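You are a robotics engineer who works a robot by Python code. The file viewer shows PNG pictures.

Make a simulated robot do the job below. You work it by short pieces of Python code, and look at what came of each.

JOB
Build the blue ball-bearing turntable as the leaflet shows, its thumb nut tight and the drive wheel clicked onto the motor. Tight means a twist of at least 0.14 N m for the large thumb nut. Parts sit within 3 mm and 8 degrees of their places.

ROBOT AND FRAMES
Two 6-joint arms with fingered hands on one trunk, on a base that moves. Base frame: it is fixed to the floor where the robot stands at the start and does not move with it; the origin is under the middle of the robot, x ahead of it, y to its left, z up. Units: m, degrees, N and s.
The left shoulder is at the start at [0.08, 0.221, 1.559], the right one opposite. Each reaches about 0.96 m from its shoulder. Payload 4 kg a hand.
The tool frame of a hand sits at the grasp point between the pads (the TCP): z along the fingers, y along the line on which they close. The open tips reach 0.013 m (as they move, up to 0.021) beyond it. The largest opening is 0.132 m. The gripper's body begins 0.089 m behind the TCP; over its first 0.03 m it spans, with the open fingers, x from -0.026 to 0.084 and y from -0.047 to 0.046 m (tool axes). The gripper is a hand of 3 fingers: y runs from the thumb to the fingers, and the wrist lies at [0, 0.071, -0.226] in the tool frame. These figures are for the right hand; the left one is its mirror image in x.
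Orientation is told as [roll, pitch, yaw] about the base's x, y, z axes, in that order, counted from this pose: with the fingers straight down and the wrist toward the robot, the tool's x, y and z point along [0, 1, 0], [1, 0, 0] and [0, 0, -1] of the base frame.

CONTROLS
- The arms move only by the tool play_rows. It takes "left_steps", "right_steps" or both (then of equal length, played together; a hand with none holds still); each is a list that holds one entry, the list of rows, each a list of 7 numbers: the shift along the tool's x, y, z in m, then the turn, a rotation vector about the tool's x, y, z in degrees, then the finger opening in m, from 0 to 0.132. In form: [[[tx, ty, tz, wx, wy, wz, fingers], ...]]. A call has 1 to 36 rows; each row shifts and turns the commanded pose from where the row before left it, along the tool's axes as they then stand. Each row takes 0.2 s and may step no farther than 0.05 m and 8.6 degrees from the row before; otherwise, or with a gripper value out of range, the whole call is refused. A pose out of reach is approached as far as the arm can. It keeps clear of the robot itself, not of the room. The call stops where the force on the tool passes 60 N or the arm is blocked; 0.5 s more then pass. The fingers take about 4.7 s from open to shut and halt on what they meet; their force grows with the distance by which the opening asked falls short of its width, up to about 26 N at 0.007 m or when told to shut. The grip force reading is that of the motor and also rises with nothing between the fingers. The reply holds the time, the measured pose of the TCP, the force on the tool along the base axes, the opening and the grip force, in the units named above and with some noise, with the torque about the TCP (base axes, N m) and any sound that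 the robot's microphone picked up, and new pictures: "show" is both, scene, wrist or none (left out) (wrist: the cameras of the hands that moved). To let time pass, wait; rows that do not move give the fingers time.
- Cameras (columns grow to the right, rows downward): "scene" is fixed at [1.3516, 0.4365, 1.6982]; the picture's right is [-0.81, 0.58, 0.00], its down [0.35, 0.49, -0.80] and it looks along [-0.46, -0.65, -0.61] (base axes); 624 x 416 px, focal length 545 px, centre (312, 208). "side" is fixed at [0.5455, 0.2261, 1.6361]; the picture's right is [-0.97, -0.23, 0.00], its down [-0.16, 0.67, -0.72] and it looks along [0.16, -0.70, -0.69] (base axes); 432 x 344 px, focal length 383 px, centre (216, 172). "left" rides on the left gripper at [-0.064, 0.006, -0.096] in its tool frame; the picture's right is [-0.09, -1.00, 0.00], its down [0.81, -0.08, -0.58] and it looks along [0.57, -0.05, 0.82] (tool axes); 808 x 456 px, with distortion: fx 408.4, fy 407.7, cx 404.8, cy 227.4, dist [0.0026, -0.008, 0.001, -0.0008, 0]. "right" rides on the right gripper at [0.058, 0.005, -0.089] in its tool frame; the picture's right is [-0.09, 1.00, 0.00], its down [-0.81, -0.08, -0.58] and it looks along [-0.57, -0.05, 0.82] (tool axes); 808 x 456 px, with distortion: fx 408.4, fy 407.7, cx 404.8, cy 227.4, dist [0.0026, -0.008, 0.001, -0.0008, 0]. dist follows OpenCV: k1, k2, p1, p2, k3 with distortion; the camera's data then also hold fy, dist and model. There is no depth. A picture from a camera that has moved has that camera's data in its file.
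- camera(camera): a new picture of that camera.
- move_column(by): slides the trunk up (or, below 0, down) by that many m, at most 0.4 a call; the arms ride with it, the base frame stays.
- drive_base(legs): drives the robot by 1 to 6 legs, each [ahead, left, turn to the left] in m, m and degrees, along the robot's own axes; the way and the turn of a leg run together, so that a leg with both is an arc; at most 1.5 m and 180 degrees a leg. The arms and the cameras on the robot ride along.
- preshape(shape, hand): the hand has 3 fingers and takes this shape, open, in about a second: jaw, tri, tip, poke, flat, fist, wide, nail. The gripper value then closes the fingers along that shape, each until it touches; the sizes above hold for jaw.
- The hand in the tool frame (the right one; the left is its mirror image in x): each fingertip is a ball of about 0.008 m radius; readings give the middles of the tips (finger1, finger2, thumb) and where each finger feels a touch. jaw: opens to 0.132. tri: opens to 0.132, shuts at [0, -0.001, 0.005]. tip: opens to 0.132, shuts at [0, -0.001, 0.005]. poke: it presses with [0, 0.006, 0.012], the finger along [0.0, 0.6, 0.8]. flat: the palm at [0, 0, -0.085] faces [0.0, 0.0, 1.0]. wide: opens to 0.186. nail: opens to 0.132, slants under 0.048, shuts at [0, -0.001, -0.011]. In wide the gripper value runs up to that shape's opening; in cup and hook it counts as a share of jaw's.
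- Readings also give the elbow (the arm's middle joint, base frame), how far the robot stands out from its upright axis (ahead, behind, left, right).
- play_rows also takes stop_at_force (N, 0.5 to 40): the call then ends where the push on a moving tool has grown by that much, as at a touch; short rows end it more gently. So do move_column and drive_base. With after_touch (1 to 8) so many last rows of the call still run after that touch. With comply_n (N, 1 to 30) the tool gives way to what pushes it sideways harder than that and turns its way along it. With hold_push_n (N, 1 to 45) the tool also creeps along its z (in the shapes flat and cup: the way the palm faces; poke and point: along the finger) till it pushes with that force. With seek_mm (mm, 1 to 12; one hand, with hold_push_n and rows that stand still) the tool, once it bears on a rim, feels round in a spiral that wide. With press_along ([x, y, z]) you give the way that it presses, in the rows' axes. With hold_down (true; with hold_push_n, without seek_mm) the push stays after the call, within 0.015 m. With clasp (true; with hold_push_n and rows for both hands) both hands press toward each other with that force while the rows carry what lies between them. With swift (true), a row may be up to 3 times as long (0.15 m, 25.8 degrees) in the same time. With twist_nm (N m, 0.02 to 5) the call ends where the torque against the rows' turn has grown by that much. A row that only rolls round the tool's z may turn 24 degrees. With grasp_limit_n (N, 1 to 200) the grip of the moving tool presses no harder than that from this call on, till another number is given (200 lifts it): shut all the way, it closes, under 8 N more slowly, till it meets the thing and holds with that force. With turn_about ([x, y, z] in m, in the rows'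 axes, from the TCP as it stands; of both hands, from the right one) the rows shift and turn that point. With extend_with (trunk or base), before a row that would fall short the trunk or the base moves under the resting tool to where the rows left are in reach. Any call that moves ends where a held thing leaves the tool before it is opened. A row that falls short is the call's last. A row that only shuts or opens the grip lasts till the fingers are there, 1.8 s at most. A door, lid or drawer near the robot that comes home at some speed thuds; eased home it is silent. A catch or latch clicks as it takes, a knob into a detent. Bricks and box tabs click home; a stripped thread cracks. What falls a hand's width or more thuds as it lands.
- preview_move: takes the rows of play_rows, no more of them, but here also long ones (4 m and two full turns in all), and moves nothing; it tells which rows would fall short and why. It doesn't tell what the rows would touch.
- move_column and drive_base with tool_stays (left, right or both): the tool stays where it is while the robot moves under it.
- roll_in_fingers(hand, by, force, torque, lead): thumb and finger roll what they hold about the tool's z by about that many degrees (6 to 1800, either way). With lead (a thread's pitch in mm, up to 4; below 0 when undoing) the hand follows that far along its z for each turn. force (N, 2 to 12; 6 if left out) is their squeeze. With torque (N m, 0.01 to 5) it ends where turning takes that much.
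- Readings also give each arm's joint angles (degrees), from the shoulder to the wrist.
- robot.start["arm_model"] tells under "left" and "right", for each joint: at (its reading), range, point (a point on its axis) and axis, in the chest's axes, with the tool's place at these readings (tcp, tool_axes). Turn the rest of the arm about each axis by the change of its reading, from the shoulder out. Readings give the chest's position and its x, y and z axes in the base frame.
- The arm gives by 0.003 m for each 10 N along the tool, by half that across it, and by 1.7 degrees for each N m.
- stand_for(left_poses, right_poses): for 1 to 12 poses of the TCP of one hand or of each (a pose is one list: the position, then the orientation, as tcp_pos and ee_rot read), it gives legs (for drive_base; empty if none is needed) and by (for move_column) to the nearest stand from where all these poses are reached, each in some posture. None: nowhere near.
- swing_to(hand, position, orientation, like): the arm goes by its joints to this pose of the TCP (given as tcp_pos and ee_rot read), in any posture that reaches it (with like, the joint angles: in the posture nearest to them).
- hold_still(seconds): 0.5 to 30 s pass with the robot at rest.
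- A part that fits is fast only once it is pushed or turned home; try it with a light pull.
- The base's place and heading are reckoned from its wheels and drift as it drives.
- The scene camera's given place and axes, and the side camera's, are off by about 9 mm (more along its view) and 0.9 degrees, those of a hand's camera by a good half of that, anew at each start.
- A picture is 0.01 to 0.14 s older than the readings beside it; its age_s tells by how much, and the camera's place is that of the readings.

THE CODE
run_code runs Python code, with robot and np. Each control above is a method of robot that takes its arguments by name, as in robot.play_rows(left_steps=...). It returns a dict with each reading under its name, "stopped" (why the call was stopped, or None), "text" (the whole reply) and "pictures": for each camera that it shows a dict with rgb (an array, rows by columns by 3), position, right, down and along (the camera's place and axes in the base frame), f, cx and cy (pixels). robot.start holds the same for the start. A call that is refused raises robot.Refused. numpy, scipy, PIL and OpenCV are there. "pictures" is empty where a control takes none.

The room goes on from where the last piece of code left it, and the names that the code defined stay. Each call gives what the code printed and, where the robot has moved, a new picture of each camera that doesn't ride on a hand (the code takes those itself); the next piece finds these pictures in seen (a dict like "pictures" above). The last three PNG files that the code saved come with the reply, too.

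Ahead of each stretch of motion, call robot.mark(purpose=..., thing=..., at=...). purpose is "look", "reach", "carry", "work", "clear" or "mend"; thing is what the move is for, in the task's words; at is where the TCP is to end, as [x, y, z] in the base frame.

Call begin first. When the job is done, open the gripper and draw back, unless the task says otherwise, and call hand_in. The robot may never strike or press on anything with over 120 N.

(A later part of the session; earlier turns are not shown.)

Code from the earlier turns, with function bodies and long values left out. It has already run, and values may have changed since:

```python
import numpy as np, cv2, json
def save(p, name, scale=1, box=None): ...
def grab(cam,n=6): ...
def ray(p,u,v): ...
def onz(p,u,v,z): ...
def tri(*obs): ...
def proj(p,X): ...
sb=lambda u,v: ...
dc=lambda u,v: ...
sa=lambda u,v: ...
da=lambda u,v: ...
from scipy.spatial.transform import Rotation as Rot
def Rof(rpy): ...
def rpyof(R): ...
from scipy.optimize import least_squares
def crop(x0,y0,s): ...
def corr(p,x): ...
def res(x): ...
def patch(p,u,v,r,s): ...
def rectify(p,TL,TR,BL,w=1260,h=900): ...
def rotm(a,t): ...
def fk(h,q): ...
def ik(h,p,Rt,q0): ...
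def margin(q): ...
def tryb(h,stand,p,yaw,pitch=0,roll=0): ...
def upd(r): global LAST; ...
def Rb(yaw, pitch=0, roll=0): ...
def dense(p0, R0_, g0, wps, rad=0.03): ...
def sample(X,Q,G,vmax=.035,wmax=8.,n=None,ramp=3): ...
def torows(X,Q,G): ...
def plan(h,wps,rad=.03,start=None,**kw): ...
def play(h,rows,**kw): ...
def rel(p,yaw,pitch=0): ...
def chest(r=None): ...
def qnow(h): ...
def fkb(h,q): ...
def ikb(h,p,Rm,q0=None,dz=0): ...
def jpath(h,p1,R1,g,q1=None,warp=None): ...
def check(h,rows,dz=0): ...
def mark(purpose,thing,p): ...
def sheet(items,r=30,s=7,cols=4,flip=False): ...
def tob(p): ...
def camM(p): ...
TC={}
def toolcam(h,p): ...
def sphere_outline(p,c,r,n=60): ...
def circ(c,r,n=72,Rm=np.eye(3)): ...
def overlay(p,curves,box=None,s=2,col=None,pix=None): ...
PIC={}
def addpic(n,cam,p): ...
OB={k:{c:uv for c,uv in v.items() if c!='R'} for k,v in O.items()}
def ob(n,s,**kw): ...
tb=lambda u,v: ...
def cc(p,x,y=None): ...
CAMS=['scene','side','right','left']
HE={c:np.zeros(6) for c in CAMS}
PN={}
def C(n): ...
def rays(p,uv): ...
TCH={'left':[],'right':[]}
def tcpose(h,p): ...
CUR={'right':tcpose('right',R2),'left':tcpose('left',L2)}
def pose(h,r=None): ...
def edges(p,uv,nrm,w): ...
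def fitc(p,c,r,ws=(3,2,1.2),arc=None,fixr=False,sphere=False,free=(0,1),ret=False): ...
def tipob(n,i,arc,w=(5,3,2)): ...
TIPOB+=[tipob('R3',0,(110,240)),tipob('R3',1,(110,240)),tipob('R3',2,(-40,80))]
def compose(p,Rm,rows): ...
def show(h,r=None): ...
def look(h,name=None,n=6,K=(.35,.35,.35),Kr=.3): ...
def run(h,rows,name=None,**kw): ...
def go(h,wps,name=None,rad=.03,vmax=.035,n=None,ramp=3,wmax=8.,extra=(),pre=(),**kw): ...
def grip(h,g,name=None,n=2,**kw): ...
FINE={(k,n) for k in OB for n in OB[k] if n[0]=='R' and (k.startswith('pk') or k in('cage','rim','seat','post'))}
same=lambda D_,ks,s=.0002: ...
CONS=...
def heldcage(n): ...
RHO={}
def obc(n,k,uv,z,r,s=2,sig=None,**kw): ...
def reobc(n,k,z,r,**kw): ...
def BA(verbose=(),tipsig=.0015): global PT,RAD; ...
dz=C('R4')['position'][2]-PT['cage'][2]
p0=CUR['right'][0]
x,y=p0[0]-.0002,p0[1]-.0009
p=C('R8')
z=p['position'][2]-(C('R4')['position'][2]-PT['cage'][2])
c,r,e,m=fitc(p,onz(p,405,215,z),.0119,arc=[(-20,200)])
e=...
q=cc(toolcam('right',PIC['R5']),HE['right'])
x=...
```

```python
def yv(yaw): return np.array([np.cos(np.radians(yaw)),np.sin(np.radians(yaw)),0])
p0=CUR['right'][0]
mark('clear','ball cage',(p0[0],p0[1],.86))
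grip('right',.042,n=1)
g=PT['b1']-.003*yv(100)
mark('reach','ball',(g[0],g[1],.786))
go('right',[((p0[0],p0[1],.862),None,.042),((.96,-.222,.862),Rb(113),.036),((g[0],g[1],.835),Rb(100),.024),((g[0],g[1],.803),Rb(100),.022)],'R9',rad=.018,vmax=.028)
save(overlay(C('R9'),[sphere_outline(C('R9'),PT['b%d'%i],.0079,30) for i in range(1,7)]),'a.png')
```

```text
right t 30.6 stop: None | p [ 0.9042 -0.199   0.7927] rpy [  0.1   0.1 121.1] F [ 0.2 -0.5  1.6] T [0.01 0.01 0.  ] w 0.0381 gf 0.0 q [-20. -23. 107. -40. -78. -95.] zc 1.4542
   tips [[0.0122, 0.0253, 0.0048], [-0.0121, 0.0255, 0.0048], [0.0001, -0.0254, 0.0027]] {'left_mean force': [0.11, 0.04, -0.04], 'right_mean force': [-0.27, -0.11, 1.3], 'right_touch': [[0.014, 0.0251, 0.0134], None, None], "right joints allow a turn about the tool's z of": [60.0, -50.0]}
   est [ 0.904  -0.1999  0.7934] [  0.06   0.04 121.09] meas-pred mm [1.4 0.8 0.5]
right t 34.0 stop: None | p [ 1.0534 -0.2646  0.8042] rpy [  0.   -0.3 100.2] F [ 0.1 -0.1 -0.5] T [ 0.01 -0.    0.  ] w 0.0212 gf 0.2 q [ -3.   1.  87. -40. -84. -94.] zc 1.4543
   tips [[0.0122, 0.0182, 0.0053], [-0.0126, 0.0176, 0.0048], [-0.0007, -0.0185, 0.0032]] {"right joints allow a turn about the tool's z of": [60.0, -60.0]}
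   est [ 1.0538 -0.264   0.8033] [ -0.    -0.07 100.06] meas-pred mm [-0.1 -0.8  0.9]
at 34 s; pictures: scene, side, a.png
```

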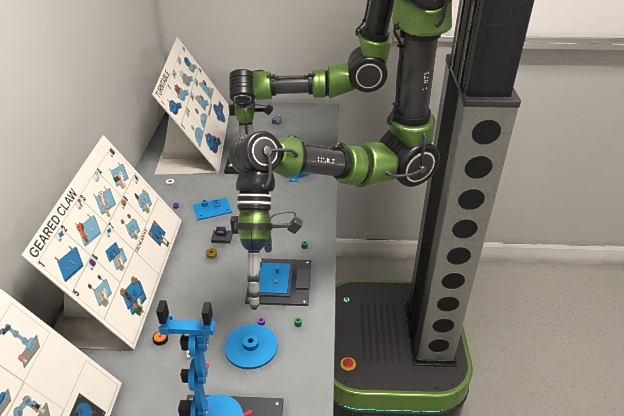

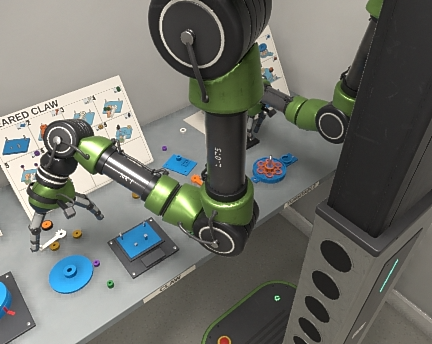

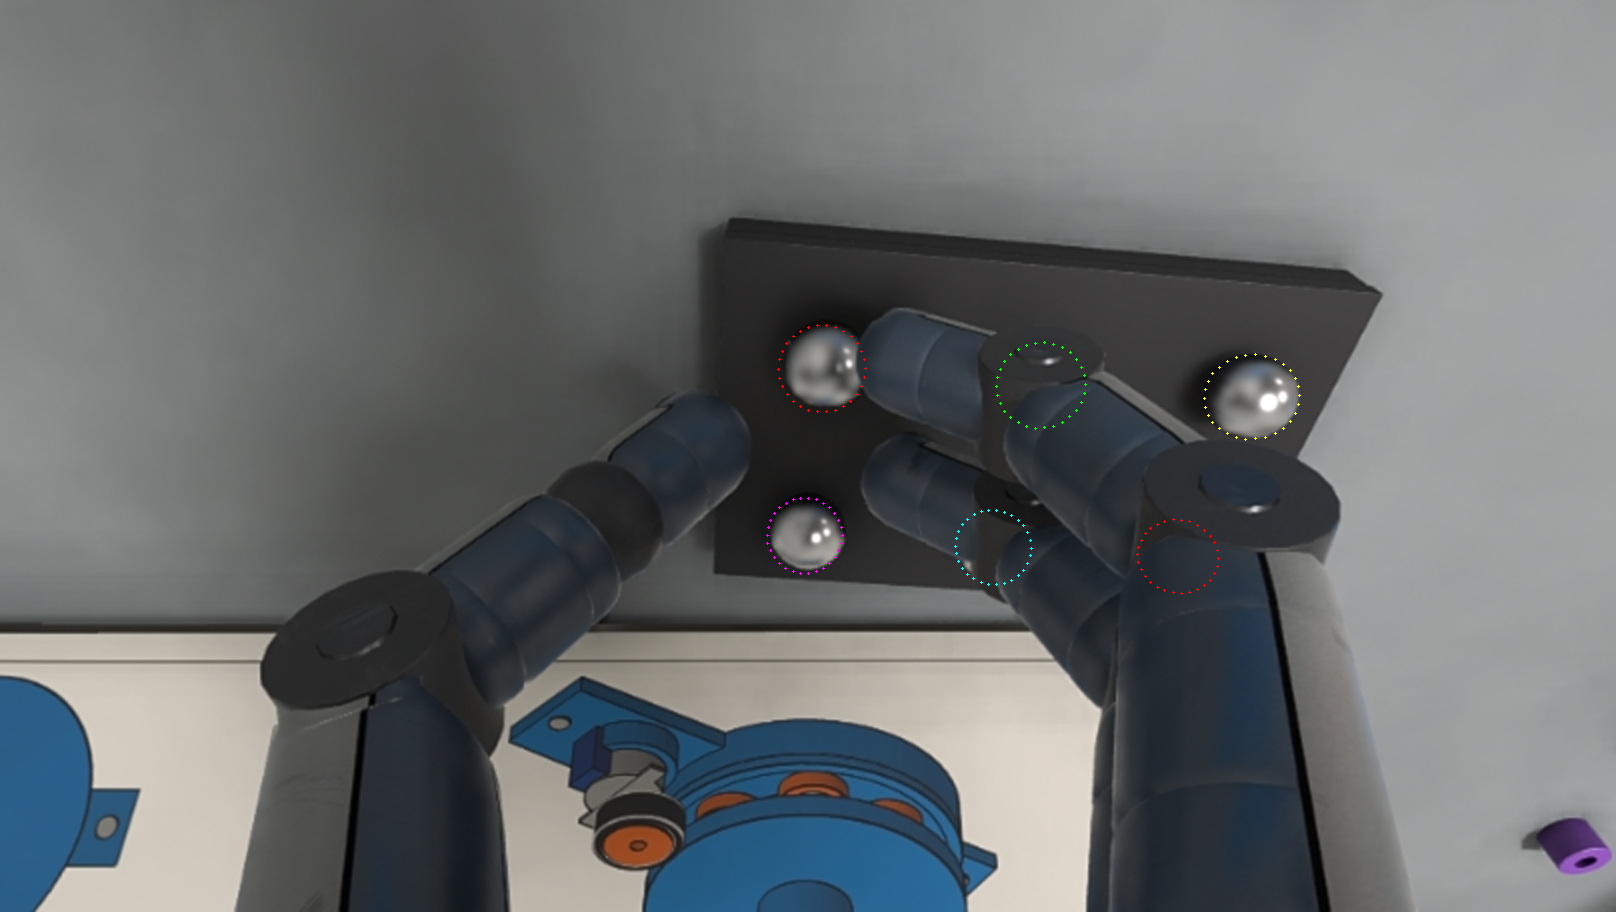

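```python
p0=CUR['right'][0];x,y=p0[0]+.0001,p0[1]+.0005
go('right',[((x,y,.783),Rb(100),.022)],'R10',vmax=.004,ramp=2,stop_at_force=2.5)
grip('right',0,'R11',grasp_limit_n=3)
save(np.hstack([overlay(C(n),[sphere_outline(C(n),PT['b%d'%i],.0079,30) for i in range(1,7)],(320,130,500,310),4) for n in('R10','R11')]),'a.png')
```

```text
right t 36.2 stop: stopped in row 8 (right hand): the force on the tool changed by as much as was asked; the commanded pose now lies on the row's line, as far along as the tool got | p [ 1.0534 -0.2644  0.7852] rpy [  0.   -0.4 100.2] F [ 0.1 -0.1  0.9] T [ 0.    0.01 -0.01] w 0.022 gf 0.0 q [ -3.   2.  84. -40. -82. -92.] zc 1.4543
   tips [[0.012, 0.0189, 0.0057], [-0.0119, 0.0188, 0.0058], [0.0004, -0.0202, 0.0047]] {'right_touch': [None, [-0.0113, 0.0192, 0.0146], None], "right joints allow a turn about the tool's z of": [60.0, -60.0]}
   est [ 1.0539 -0.2637  0.7857] [ -0.01  -0.09 100.06] meas-pred mm [-0.  -0.5  2.7]
right t 37.5 stop: None | p [ 1.053  -0.2645  0.7854] rpy [  0.   -0.2 100.2] F [0.4 1.9 1.9] T [0.02 0.03 0.01] w 0.0049 gf 3.2 q [ -3.   1.  84. -40. -82. -92.] zc 1.4546
   tips [[0.0114, 0.012, 0.0061], [-0.0119, 0.0104, 0.0054], [-0.0003, -0.0125, 0.0038]] {'left_mean force': [0.24, -0.06, -0.16], 'right_mean force': [0.42, 0.67, 1.61], 'right_touch': [[0.0082, 0.009, 0.0074], [-0.0057, 0.0071, 0.0071], [0.0001, -0.0047, 0.0065]], "right joints allow a turn about the tool's z of": [60.0, -60.0]}
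   est [ 1.0538 -0.2638  0.7858] [ -0.02  -0.13 100.1 ] meas-pred mm [-0.4 -0.4  0.2]
at 38 s; pictures: scene, side, a.png
```

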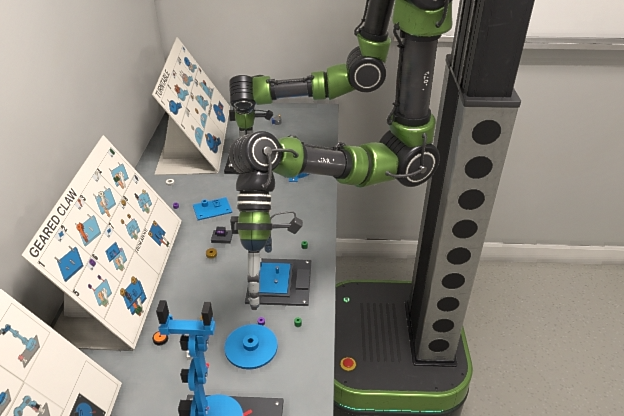

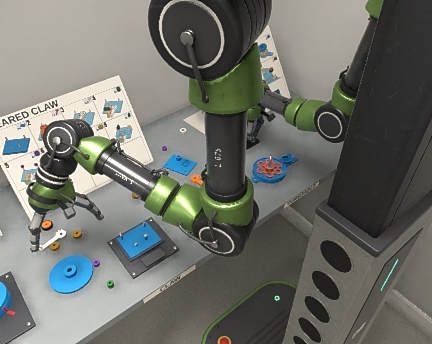

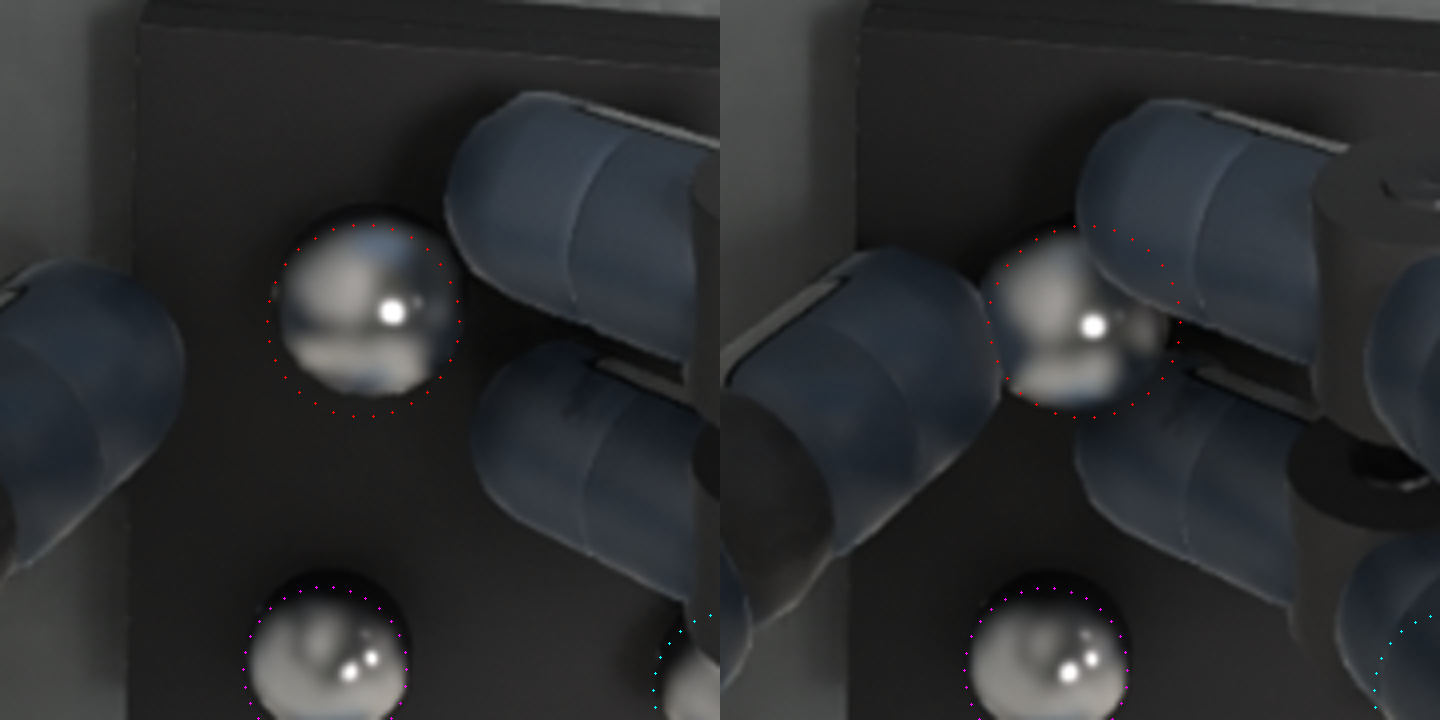

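```python
def handpts(w):
    a=w/2+.0085;out=[]
    for x,sg,z in((.012,1,.0055),(-.012,1,.0055),(0,-1,.004)):
        T=np.array([x,sg*a,z]);Dj=np.array([x,sg*(.0335+(a-.021)*.85),z-.0215]);M=np.array([x,sg*(.045+(a-.021)*.55),-.048])
        for s in np.linspace(0,1,8):out.append([*(T+(Dj-T)*s),.0088])
        out.append([*Dj,.012])
        for s in np.linspace(0,1,8):out.append([*(Dj+(M-Dj)*s),.0115])
        out.append([*M,.015])
    return np.array(out)
BT=np.array([.0005,.002,.0085]);CG=np.array([.9036,-.1988,.7867])
def cyl(X,c,r,zt):
    dr=np.linalg.norm(X[:,:2]-c[:2],axis=1)-r;dz=X[:,2]-zt
    return np.where((dr>0)&(dz>0),np.hypot(dr,dz),np.maximum(dr,dz))
def pocket(a): return np.array([*(CG+.0321*yv(a))[:2],.7742+.008])
def clear(p,Rm,w,balls=()):
    H=handpts(w);X=p+H[:,:3]@Rm.T;r=H[:,3]
    d={'post':(np.minimum(cyl(X,CG,.0055,.816),cyl(X,CG,.004,.8315))-r).min(),'hub':(cyl(X,CG,.017,.7867)-r).min(),'plate':(cyl(X,CG,.056,.7782)-r).min()}
    d['ball']=min([(np.linalg.norm(X-pocket(a),axis=1)-r-.008).min() for a in balls]+[1])
    return d
order=[(75,(120,135,145)),(135,(65,75,85)),(15,(75,90,100)),(195,(110,120,135)),(255,(155,160,165,170)),(315,(50,55,60,65))];done=[]
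for a,ys in order:
    for yaw in ys:
        for dz in np.arange(0,.03,.0005):
            p=pocket(a)+[0,0,dz]-Rb(yaw)@BT;ds=[clear(p,Rb(yaw),w,done) for w in(.005,.011,.017)]
            if min(min(d.values()) for d in ds)>.001:break
        mg=[round(margin(ikb('right',p+[0,0,h_],Rb(yaw))[0])) for h_ in(0,.03,.06)]
        print(a,yaw,'drop',dz.round(4),p,'post clr',round(min(clear(p+[0,0,h_],Rb(yaw),.017)['post'] for h_ in np.arange(0,.05,.005)),4),mg)
    done.append(a)
```

```text
75 120 drop 0.0075 [ 0.9133 -0.1693  0.7982] post clr 0.0075 [31, 28, 24]
75 135 drop 0.003 [ 0.9137 -0.1689  0.7937] post clr 0.0142 [41, 35, 30]
75 145 drop 0.003 [ 0.9138 -0.1685  0.7937] post clr 0.0174 [40, 34, 29]
135 65 drop 0.009 [ 0.8805 -0.1781  0.7997] post clr 0.0164 [0, -4, -8]
135 75 drop 0.0065 [ 0.8809 -0.1782  0.7972] post clr 0.0132 [5, 1, -3]
135 85 drop 0.007 [ 0.8812 -0.1781  0.7977] post clr 0.0092 [10, 6, 2]
15 75 drop 0.0045 [ 0.9346 -0.1926  0.7952] post clr 0.0142 [8, 4, 0]
15 90 drop 0.0085 [ 0.9351 -0.1925  0.7992] post clr 0.0161 [16, 12, 8]
15 100 drop 0.009 [ 0.9354 -0.1924  0.7997] post clr 0.0128 [22, 18, 14]
195 110 drop 0.0095 [ 0.8737 -0.2088  0.8002] post clr 0.0121 [29, 26, 22]
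195 120 drop 0.0095 [ 0.874  -0.2086  0.8002] post clr 0.0155 [37, 31, 26]
195 135 drop 0.0065 [ 0.8744 -0.2082  0.7972] post clr 0.0132 [36, 30, 25]
255 155 drop 0.011 [ 0.8973 -0.2302  0.8017] post clr 0.007 [33, 29, 24]
255 160 drop 0.011 [ 0.8973 -0.23    0.8017] post clr 0.0087 [24, 22, 20]
255 165 drop 0.0105 [ 0.8974 -0.2298  0.8012] post clr 0.0104 [15, 14, 12]
255 170 drop 0.0095 [ 0.8973 -0.2297  0.8002] post clr 0.0121 [6, 5, 4]
315 50 drop 0.0105 [ 0.9254 -0.2234  0.8012] post clr 0.0095 [-2, -6, -10]
315 55 drop 0.011 [ 0.9256 -0.2234  0.8017] post clr 0.0079 [0, -4, -8]
315 60 drop 0.011 [ 0.9257 -0.2235  0.8017] post clr 0.0063 [3, -1, -6]
315 65 drop 0.0115 [ 0.9259 -0.2235  0.8022] post clr 0.0048 [5, 1, -3]
at 38 s; pictures: none, as the robot has not moved
```

```python
def pathclear(wps,w,balls,rad=.03):
    X,Q,G=dense(*CUR['right'],w,wps,rad);idx=range(0,len(X),10)
    ds=[clear(X[i],Q[i].as_matrix(),max(G[i],.005),balls) for i in idx]
    m={k:round(min(d[k] for d in ds),4) for k in ds[0]};print('clearance',m);return m
DONE=[]
def carryball(a,yaw,drop,name,high=False,ymid=None):
    p0=CUR['right'][0];pe=pocket(a)+[0,0,drop]-Rb(yaw)@BT
    zt_=.86 if high else .828
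    via=pe+(.006 if high else .016)*yv(a);via[2]=zt_
    wps=[((p0[0],p0[1],.83),None,0)]
    if high: m_=(p0+via)/2;m_[2]=zt_;wps.append((m_,Rb((rpyof(CUR['right'][1])[2]+(ymid or yaw))/2),0))
    wps+=[(via,Rb(ymid or yaw),0),(pe,Rb(yaw),0)]
    m=pathclear(wps,.005,DONE,.025);assert m['post']>.004 and min(m.values())>0
    mark('carry','ball',pe)
    go('right',wps,name,rad=.025,vmax=.026,ramp=4)
    p=C(name)
    save(overlay(p,[circ(PT['post'],.003,20),circ(PT['rim'],.0501)]+[circ([*pocket(b)[:2],.7782],.0084,24) for b in range(15,360,60)],(220,30,600,330),4),'a.png')
carryball(75,135,.004,'R12')
```

```text
clearance {'post': np.float64(0.0128), 'hub': np.float64(0.0033), 'plate': np.float64(0.0022), 'ball': 1}
right t 40.7 stop: None | p [ 0.9136 -0.1685  0.7949] rpy [ -0.1   0.2 134.9] F [-0.4  0.3  1.2] T [0.02 0.04 0.01] w 0.0048 gf 3.6 q [ -25.  -22.  107.  -39.  -73. -102.] zc 1.4529
   tips [[0.0114, 0.012, 0.0061], [-0.012, 0.01, 0.0061], [-0.0003, -0.0125, 0.0038]] {'right_touch': [[0.0072, 0.0091, 0.0103], [-0.0059, 0.0073, 0.0073], [0.0, -0.0048, 0.0061]], "right joints allow a turn about the tool's z of": [70.0, -50.0]}
   est [ 0.9139 -0.1688  0.7945] [ -0.03   0.03 134.97] meas-pred mm [ 0.5  0.2 -0.5]
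at 41 s; pictures: scene, side, a.png
```

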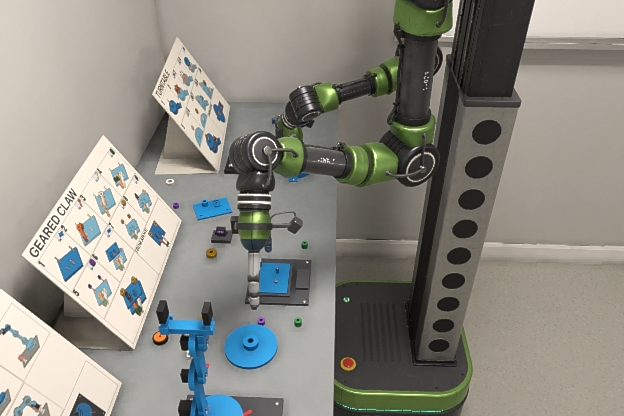

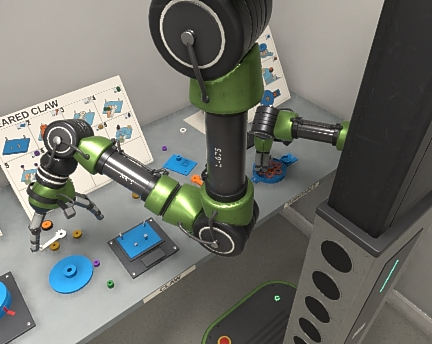

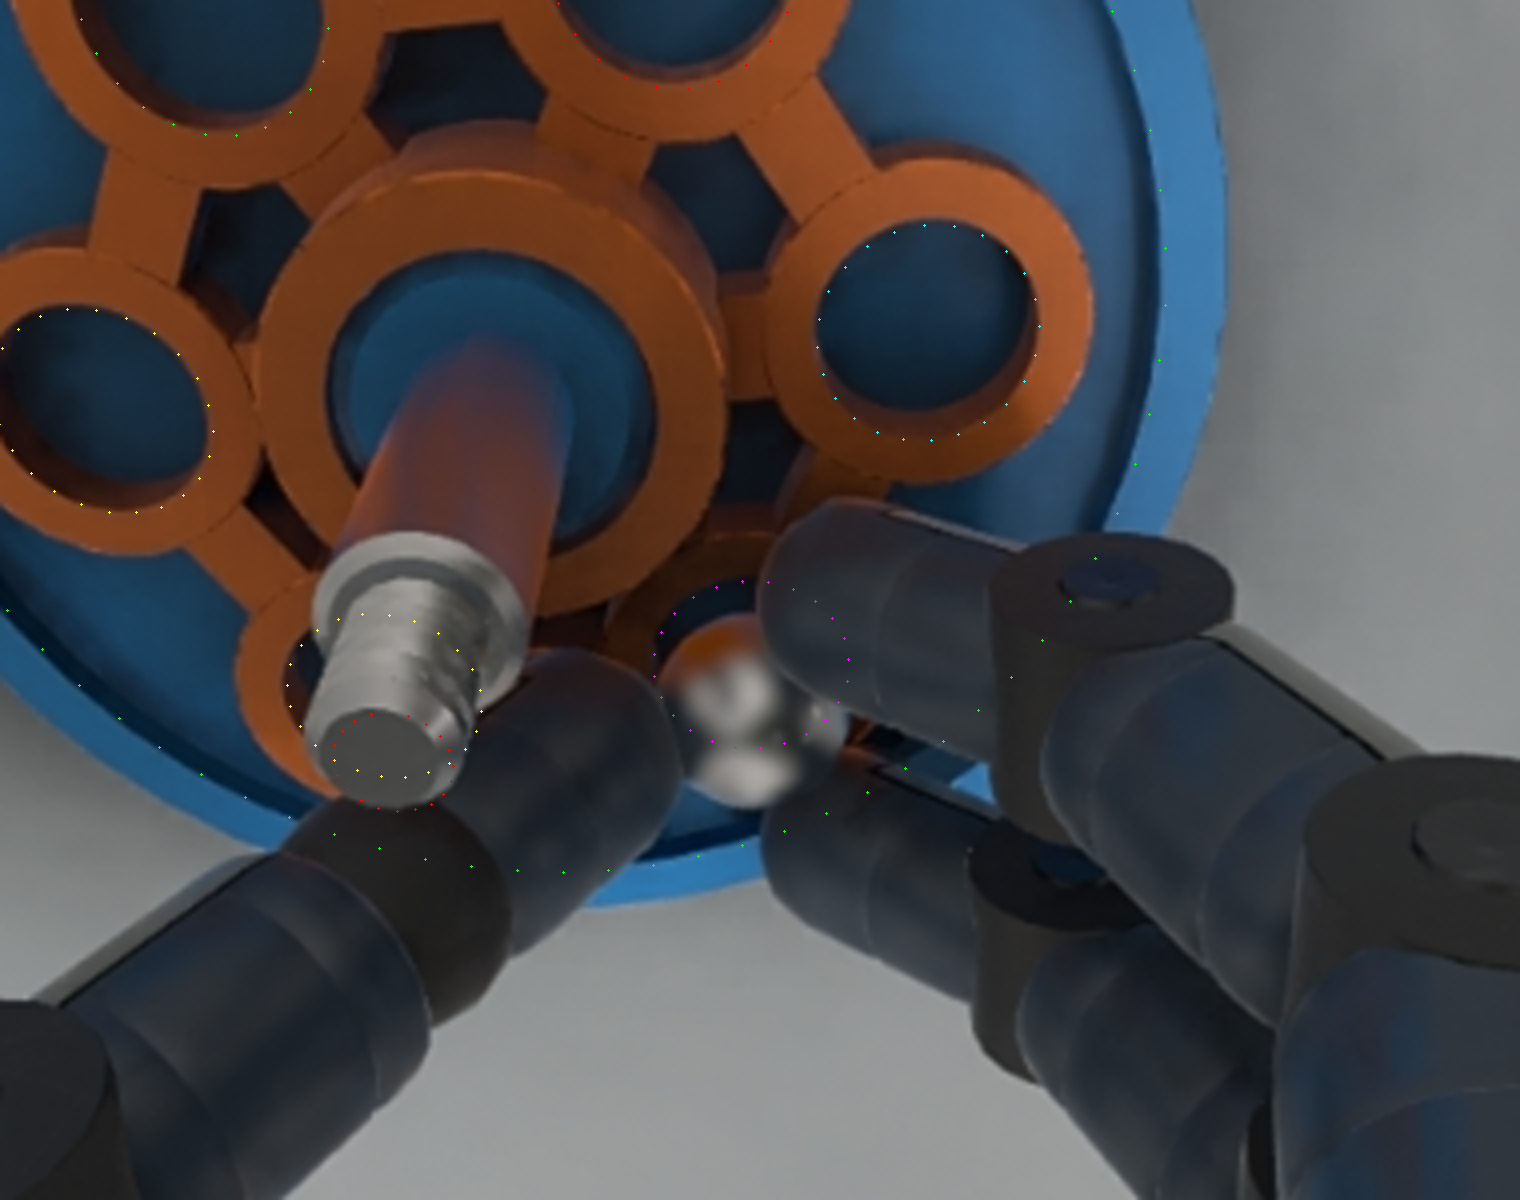

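```python
def release(a,name):
    grip('right',.016,name,n=1);DONE.append(a)
    p=C(name);return overlay(p,[sphere_outline(p,pocket(b),.008,24) for b in DONE],(220,0,600,330),2)
def fetch(k,a,name,high=False,ymid=None,yaw=100):
    p0=CUR['right'][0];y0=rpyof(CUR['right'][1])[2];g=PT[k]-.002*yv(yaw)+[-.0005,0,0]
    zt_=.86 if high else .828
    via=p0+(.004 if high else .012)*yv(a);via[2]=zt_
    wps=[(via,Rb(ymid or y0),.016)]
    if high: m_=(g+via)/2;m_[2]=zt_;wps.append((m_,Rb((yaw+(ymid or y0))/2),.016))
    wps+=[((g[0],g[1],.825),Rb(yaw),.022),((g[0],g[1],.7862),Rb(yaw),.022)]
    m=pathclear(wps,.016,DONE[:-1],.025);assert m['post']>.003 and min(m.values())>-.001
    mark('reach','ball',(g[0],g[1],.786))
    go('right',wps,name,rad=.025,vmax=.026,ramp=4)
    p=C(name);return overlay(p,[sphere_outline(p,PT[k],.008,24)],(220,0,600,330),2)
a_=release(75,'R13')
b_=fetch('b4',75,'R14')
save(np.hstack([a_,b_]),'a.png')
```

```text
right t 42.1 stop: None | p [ 0.9136 -0.1686  0.7945] rpy [ -0.1   0.2 134.9] F [-0.3 -0.6  1. ] T [-0.   -0.01 -0.01] w 0.0165 gf 0.1 q [ -25.  -22.  107.  -39.  -73. -101.] zc 1.4528
   tips [[0.0124, 0.018, 0.0061], [-0.0114, 0.0168, 0.0057], [0.0001, -0.0167, 0.0034]] {'left_mean force': [0.03, -0.27, 0.17], 'right_mean force': [0.19, 0.15, 1.39], 'right_touch': [None, None, [0.0011, -0.0191, 0.0149]], "right joints allow a turn about the tool's z of": [70.0, -50.0]}
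   est [ 0.914  -0.1688  0.7942] [ -0.06   0.05 134.94] meas-pred mm [ 0.3 -0.  -0.7]
clearance {'post': np.float64(0.0144), 'hub': np.float64(0.0034), 'plate': np.float64(0.0017), 'ball': 1}
right t 45.4 stop: None | p [ 1.0908 -0.2625  0.7871] rpy [  0.   0. 100.] F [-0.2  0.1  0.7] T [0.03 0.03 0.01] w 0.02 gf 0.0 q [ -3.   8.  76. -40. -81. -91.] zc 1.4537
   tips [[0.0124, 0.018, 0.0061], [-0.0115, 0.0177, 0.0065], [0.0004, -0.0195, 0.0037]] {'right_touch': [[0.0099, 0.0171, 0.0159], [-0.0137, 0.0173, 0.0147], None], "right joints allow a turn about the tool's z of": [80.0, -70.0]}
   est [ 1.0929 -0.2627  0.7865] [ 0.02  0.01 99.99] meas-pred mm [-1.5  0.7  0.9]
at 45 s; pictures: scene, side, a.png
```

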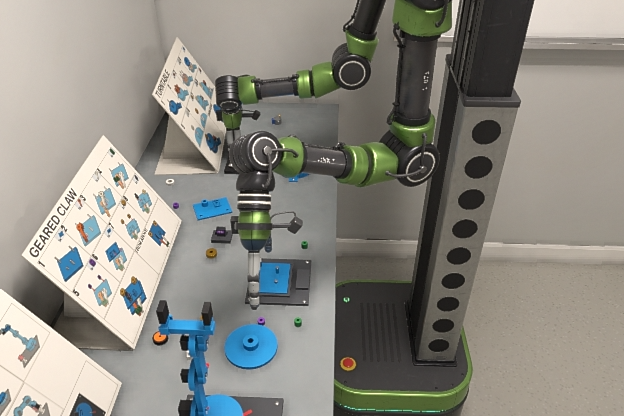

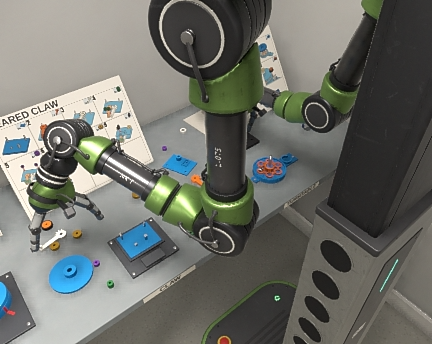

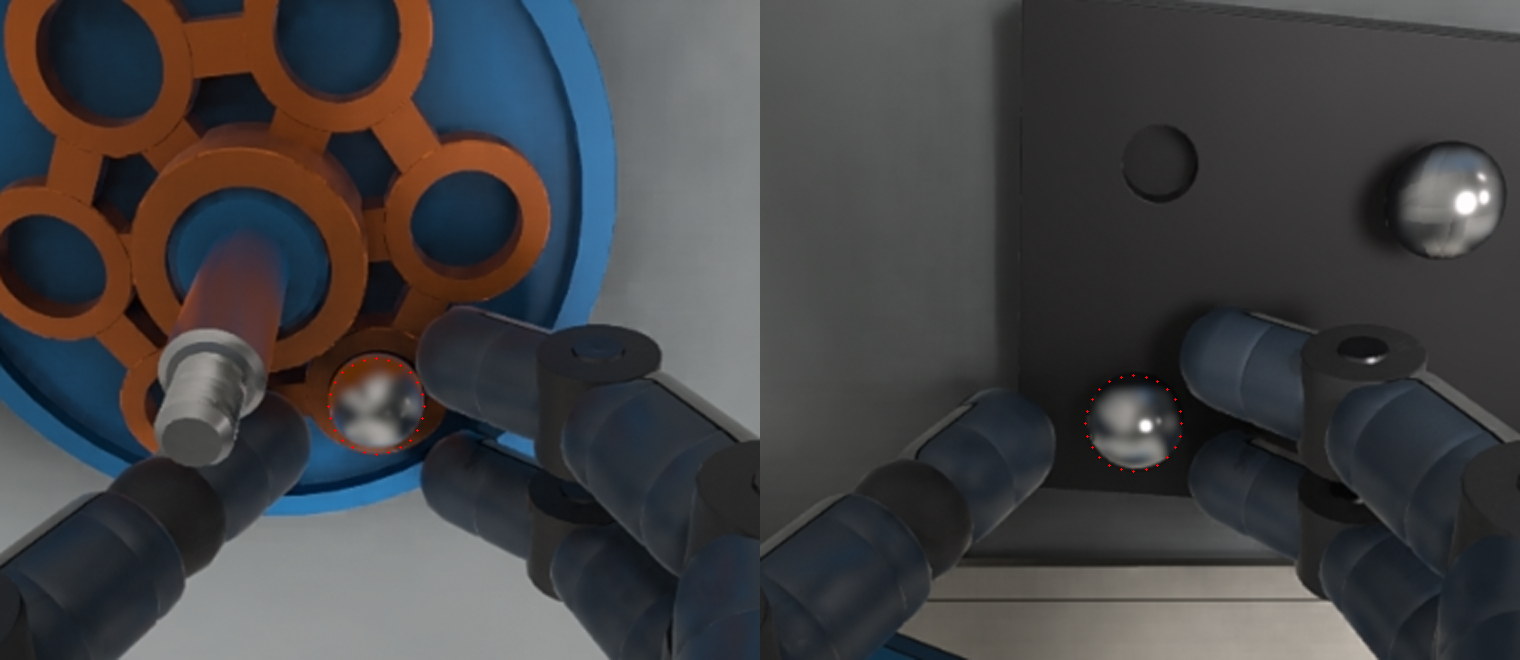

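```python
def gripball():
    r=grip('right',0,n=1,grasp_limit_n=3)
    assert r['right_gripper_width']>.002 and sum(t is not None for t in r.get('right_touch',[]))==3
gripball()
carryball(135,82,.008,'R15',high=True,ymid=92)
```

```text
right t 46.9 stop: None | p [ 1.0909 -0.2621  0.7869] rpy [  0.   0. 100.] F [0.  0.8 1.3] T [ 0.05 -0.02  0.01] w 0.0077 gf 2.7 q [ -3.   8.  76. -40. -81. -91.] zc 1.4536
   tips [[0.0117, 0.0086, 0.005], [-0.0115, 0.0099, 0.005], [0.0004, -0.0137, 0.0044]] {'left_mean force': [0.24, 0.01, 0.08], 'right_mean force': [0.75, 1.11, 1.79], 'right_touch': [[0.0066, 0.0043, 0.0064], [-0.0073, 0.0057, 0.0073], [-0.0003, -0.008, 0.0064]], "right joints allow a turn about the tool's z of": [80.0, -70.0]}
   est [ 1.0926 -0.2623  0.7866] [ 0.04  0.01 99.99] meas-pred mm [-0.9  0.9  0.3]
clearance {'post': np.float64(0.0088), 'hub': np.float64(0.0032), 'plate': np.float64(0.0062), 'ball': np.float64(0.0038)}
right t 50.8 stop: None | p [ 0.8811 -0.1787  0.7988] rpy [ 0.1  0.3 81.9] F [-0.1 -1.1 -0.3] T [ 0.01 -0.    0.01] w 0.009 gf 3.1 q [ -25.  -18.  104.  -35. -107.  -61.] zc 1.4534
   tips [[0.0117, 0.0086, 0.005], [-0.0117, 0.0092, 0.0049], [-0.0002, -0.0151, 0.003]] {'right_touch': [[0.0066, 0.0053, 0.0055], [-0.0057, 0.0047, 0.0062], [-0.0009, -0.0072, 0.0061]], "right joints allow a turn about the tool's z of": [10.0, -100.0]}
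   est [ 0.8813 -0.1779  0.7985] [ 0.02  0.09 81.99] meas-pred mm [ 0.6  0.6 -0.6]
at 51 s; pictures: scene, side, a.png
```

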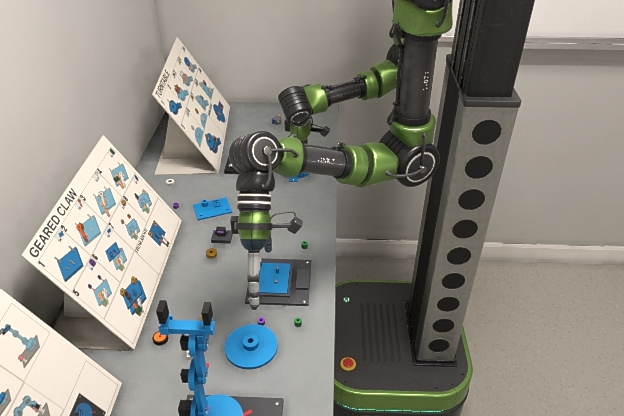

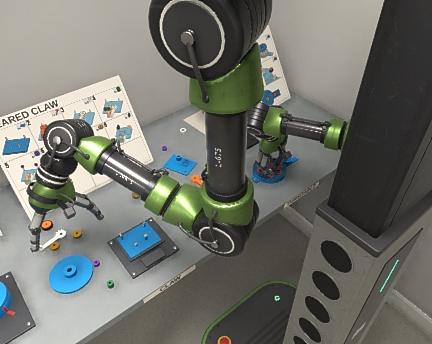

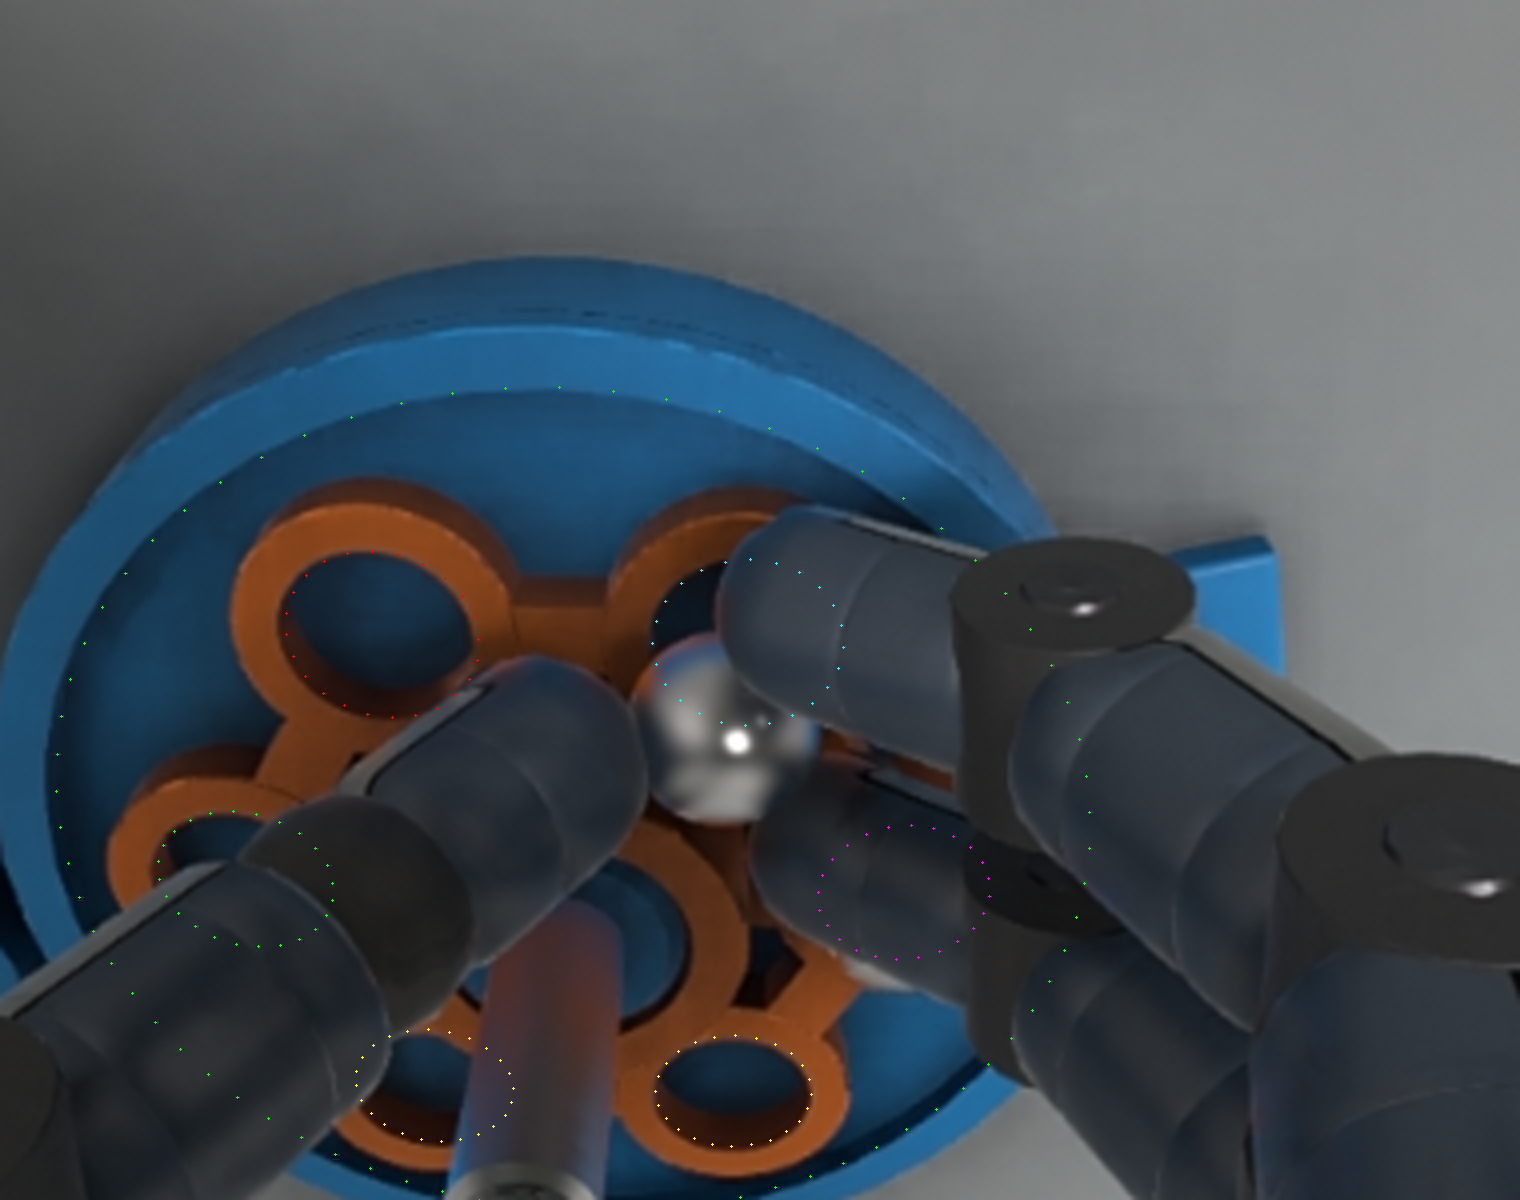

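```python
BT=np.array([.0003,.001,.0085])
a_=release(135,'R16')
b_=fetch('b2',135,'R17',high=True,ymid=92)
save(np.hstack([a_,b_]),'a.png')
```

```text
right t 51.9 stop: None | p [ 0.8809 -0.1786  0.7987] rpy [ 0.1  0.3 81.9] F [0.4 0.3 0.3] T [-0.    0.02  0.01] w 0.0162 gf 0.1 q [ -24.  -18.  104.  -35. -107.  -61.] zc 1.4534
   tips [[0.0121, 0.0166, 0.0048], [-0.0124, 0.0156, 0.0054], [0.0004, -0.0167, 0.0042]] {'left_mean force': [-0.11, -0.28, 0.04], 'right_mean force': [0.27, -0.16, -0.05], "right joints allow a turn about the tool's z of": [10.0, -100.0]}
   est [ 0.8814 -0.1778  0.7983] [ 0.04  0.15 81.98] meas-pred mm [ 0.2  0.4 -0.5]
clearance {'post': np.float64(0.0101), 'hub': np.float64(0.0022), 'plate': np.float64(0.0058), 'ball': np.float64(0.0032)}
right t 55.3 stop: None | p [ 1.0508 -0.2215  0.7862] rpy [  0.1   0.2 100. ] F [-0.3 -0.7  0.9] T [ 0.    0.04 -0.01] w 0.022 gf 0.1 q [ -9.   2.  83. -40. -86. -87.] zc 1.4518
   tips [[0.0124, 0.0176, 0.0051], [-0.0115, 0.0179, 0.0044], [0.0001, -0.0206, 0.0047]] {'right_touch': [[0.0116, 0.0165, 0.0144], [-0.0121, 0.0181, 0.0137], None], "right joints allow a turn about the tool's z of": [60.0, -70.0]}
   est [ 1.0529 -0.2219  0.7861] [  0.03   0.05 100.01] meas-pred mm [-1.8  0.7 -0.2]
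at 55 s; pictures: scene, side, a.png
```

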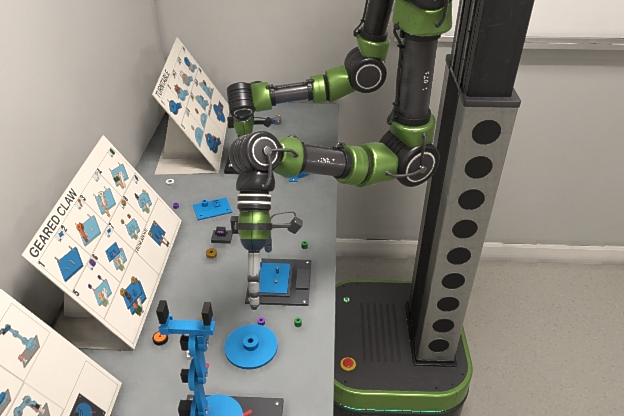

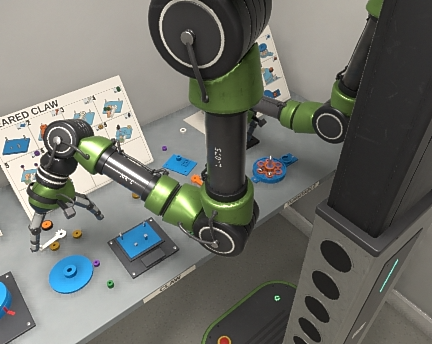

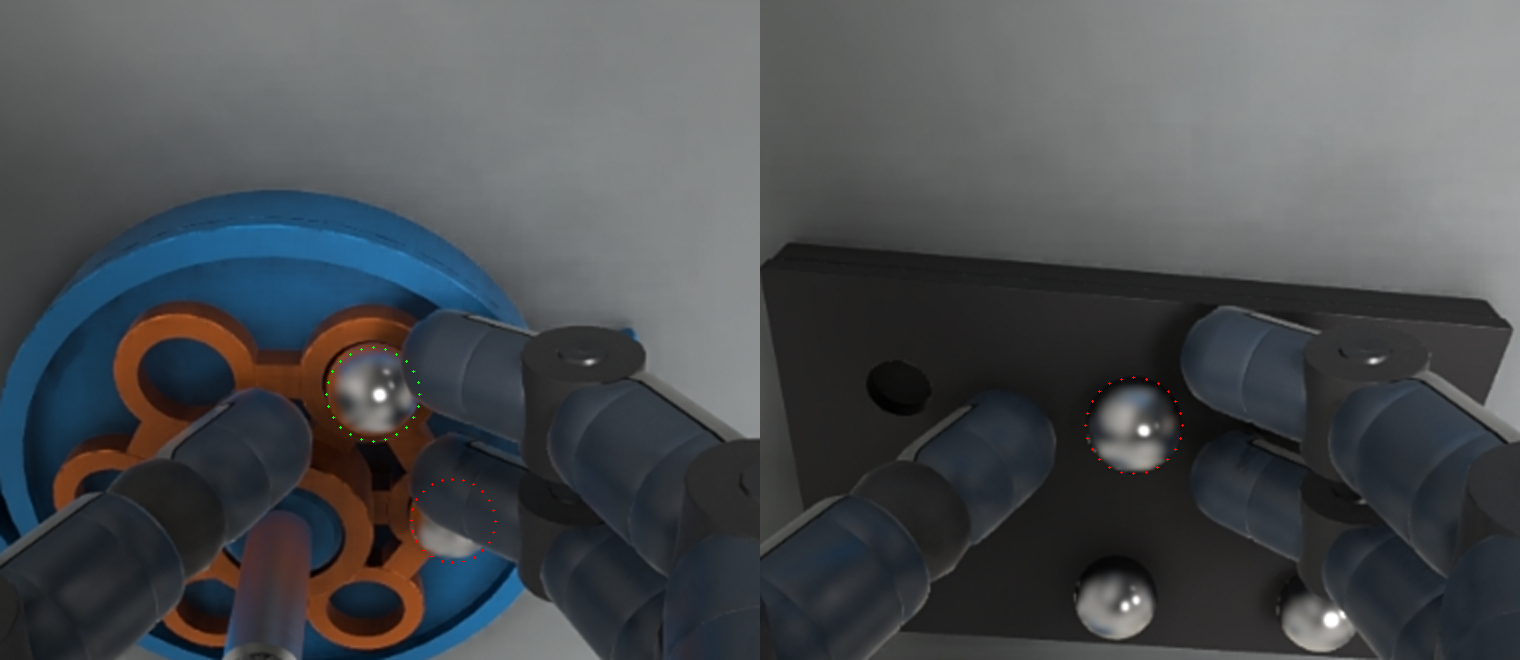

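```python
gripball()
carryball(15,80,.007,'R18',ymid=84)
```

```text
right t 56.5 stop: None | p [ 1.0514 -0.2217  0.7863] rpy [  0.1   0.2 100. ] F [-1.   0.2  3.1] T [ 0.01 -0.01 -0.02] w 0.0065 gf 3.4 q [ -9.   2.  83. -40. -86. -87.] zc 1.4517
   tips [[0.0121, 0.0097, 0.0052], [-0.0116, 0.0108, 0.0049], [0.0003, -0.013, 0.0049]] {'left_mean force': [0.19, 0.03, 0.02], 'right_mean force': [0.59, 0.75, 2.38], 'right_touch': [[0.0058, 0.0066, 0.0067], [-0.009, 0.0088, 0.0109], [0.0, -0.0048, 0.0061]], "right joints allow a turn about the tool's z of": [60.0, -70.0]}
   est [ 1.0527 -0.2218  0.7861] [  0.05   0.08 100.01] meas-pred mm [-0.6  0.3 -0. ]
clearance {'post': np.float64(0.0144), 'hub': np.float64(0.0047), 'plate': np.float64(0.0052), 'ball': np.float64(0.0028)}
right t 59.1 stop: None | p [ 0.9352 -0.1917  0.7974] rpy [-0.1 -0.1 80. ] F [ 0.6  0.5 -0.7] T [0.02 0.01 0.  ] w 0.0067 gf 3.3 q [ -18.  -11.   98.  -36. -105.  -66.] zc 1.4517
   tips [[0.0121, 0.0097, 0.0052], [-0.0116, 0.0108, 0.0049], [0.0003, -0.013, 0.0049]] {'right_touch': [[0.0056, 0.0063, 0.0067], [-0.0077, 0.0073, 0.0071], [-0.0005, -0.0057, 0.0058]], "right joints allow a turn about the tool's z of": [20.0, -100.0]}
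   est [ 0.9353 -0.1915  0.7973] [-0.03 -0.01 80.02] meas-pred mm [ 1.5  0.2 -1.3]
at 59 s; pictures: scene, side, a.png
```

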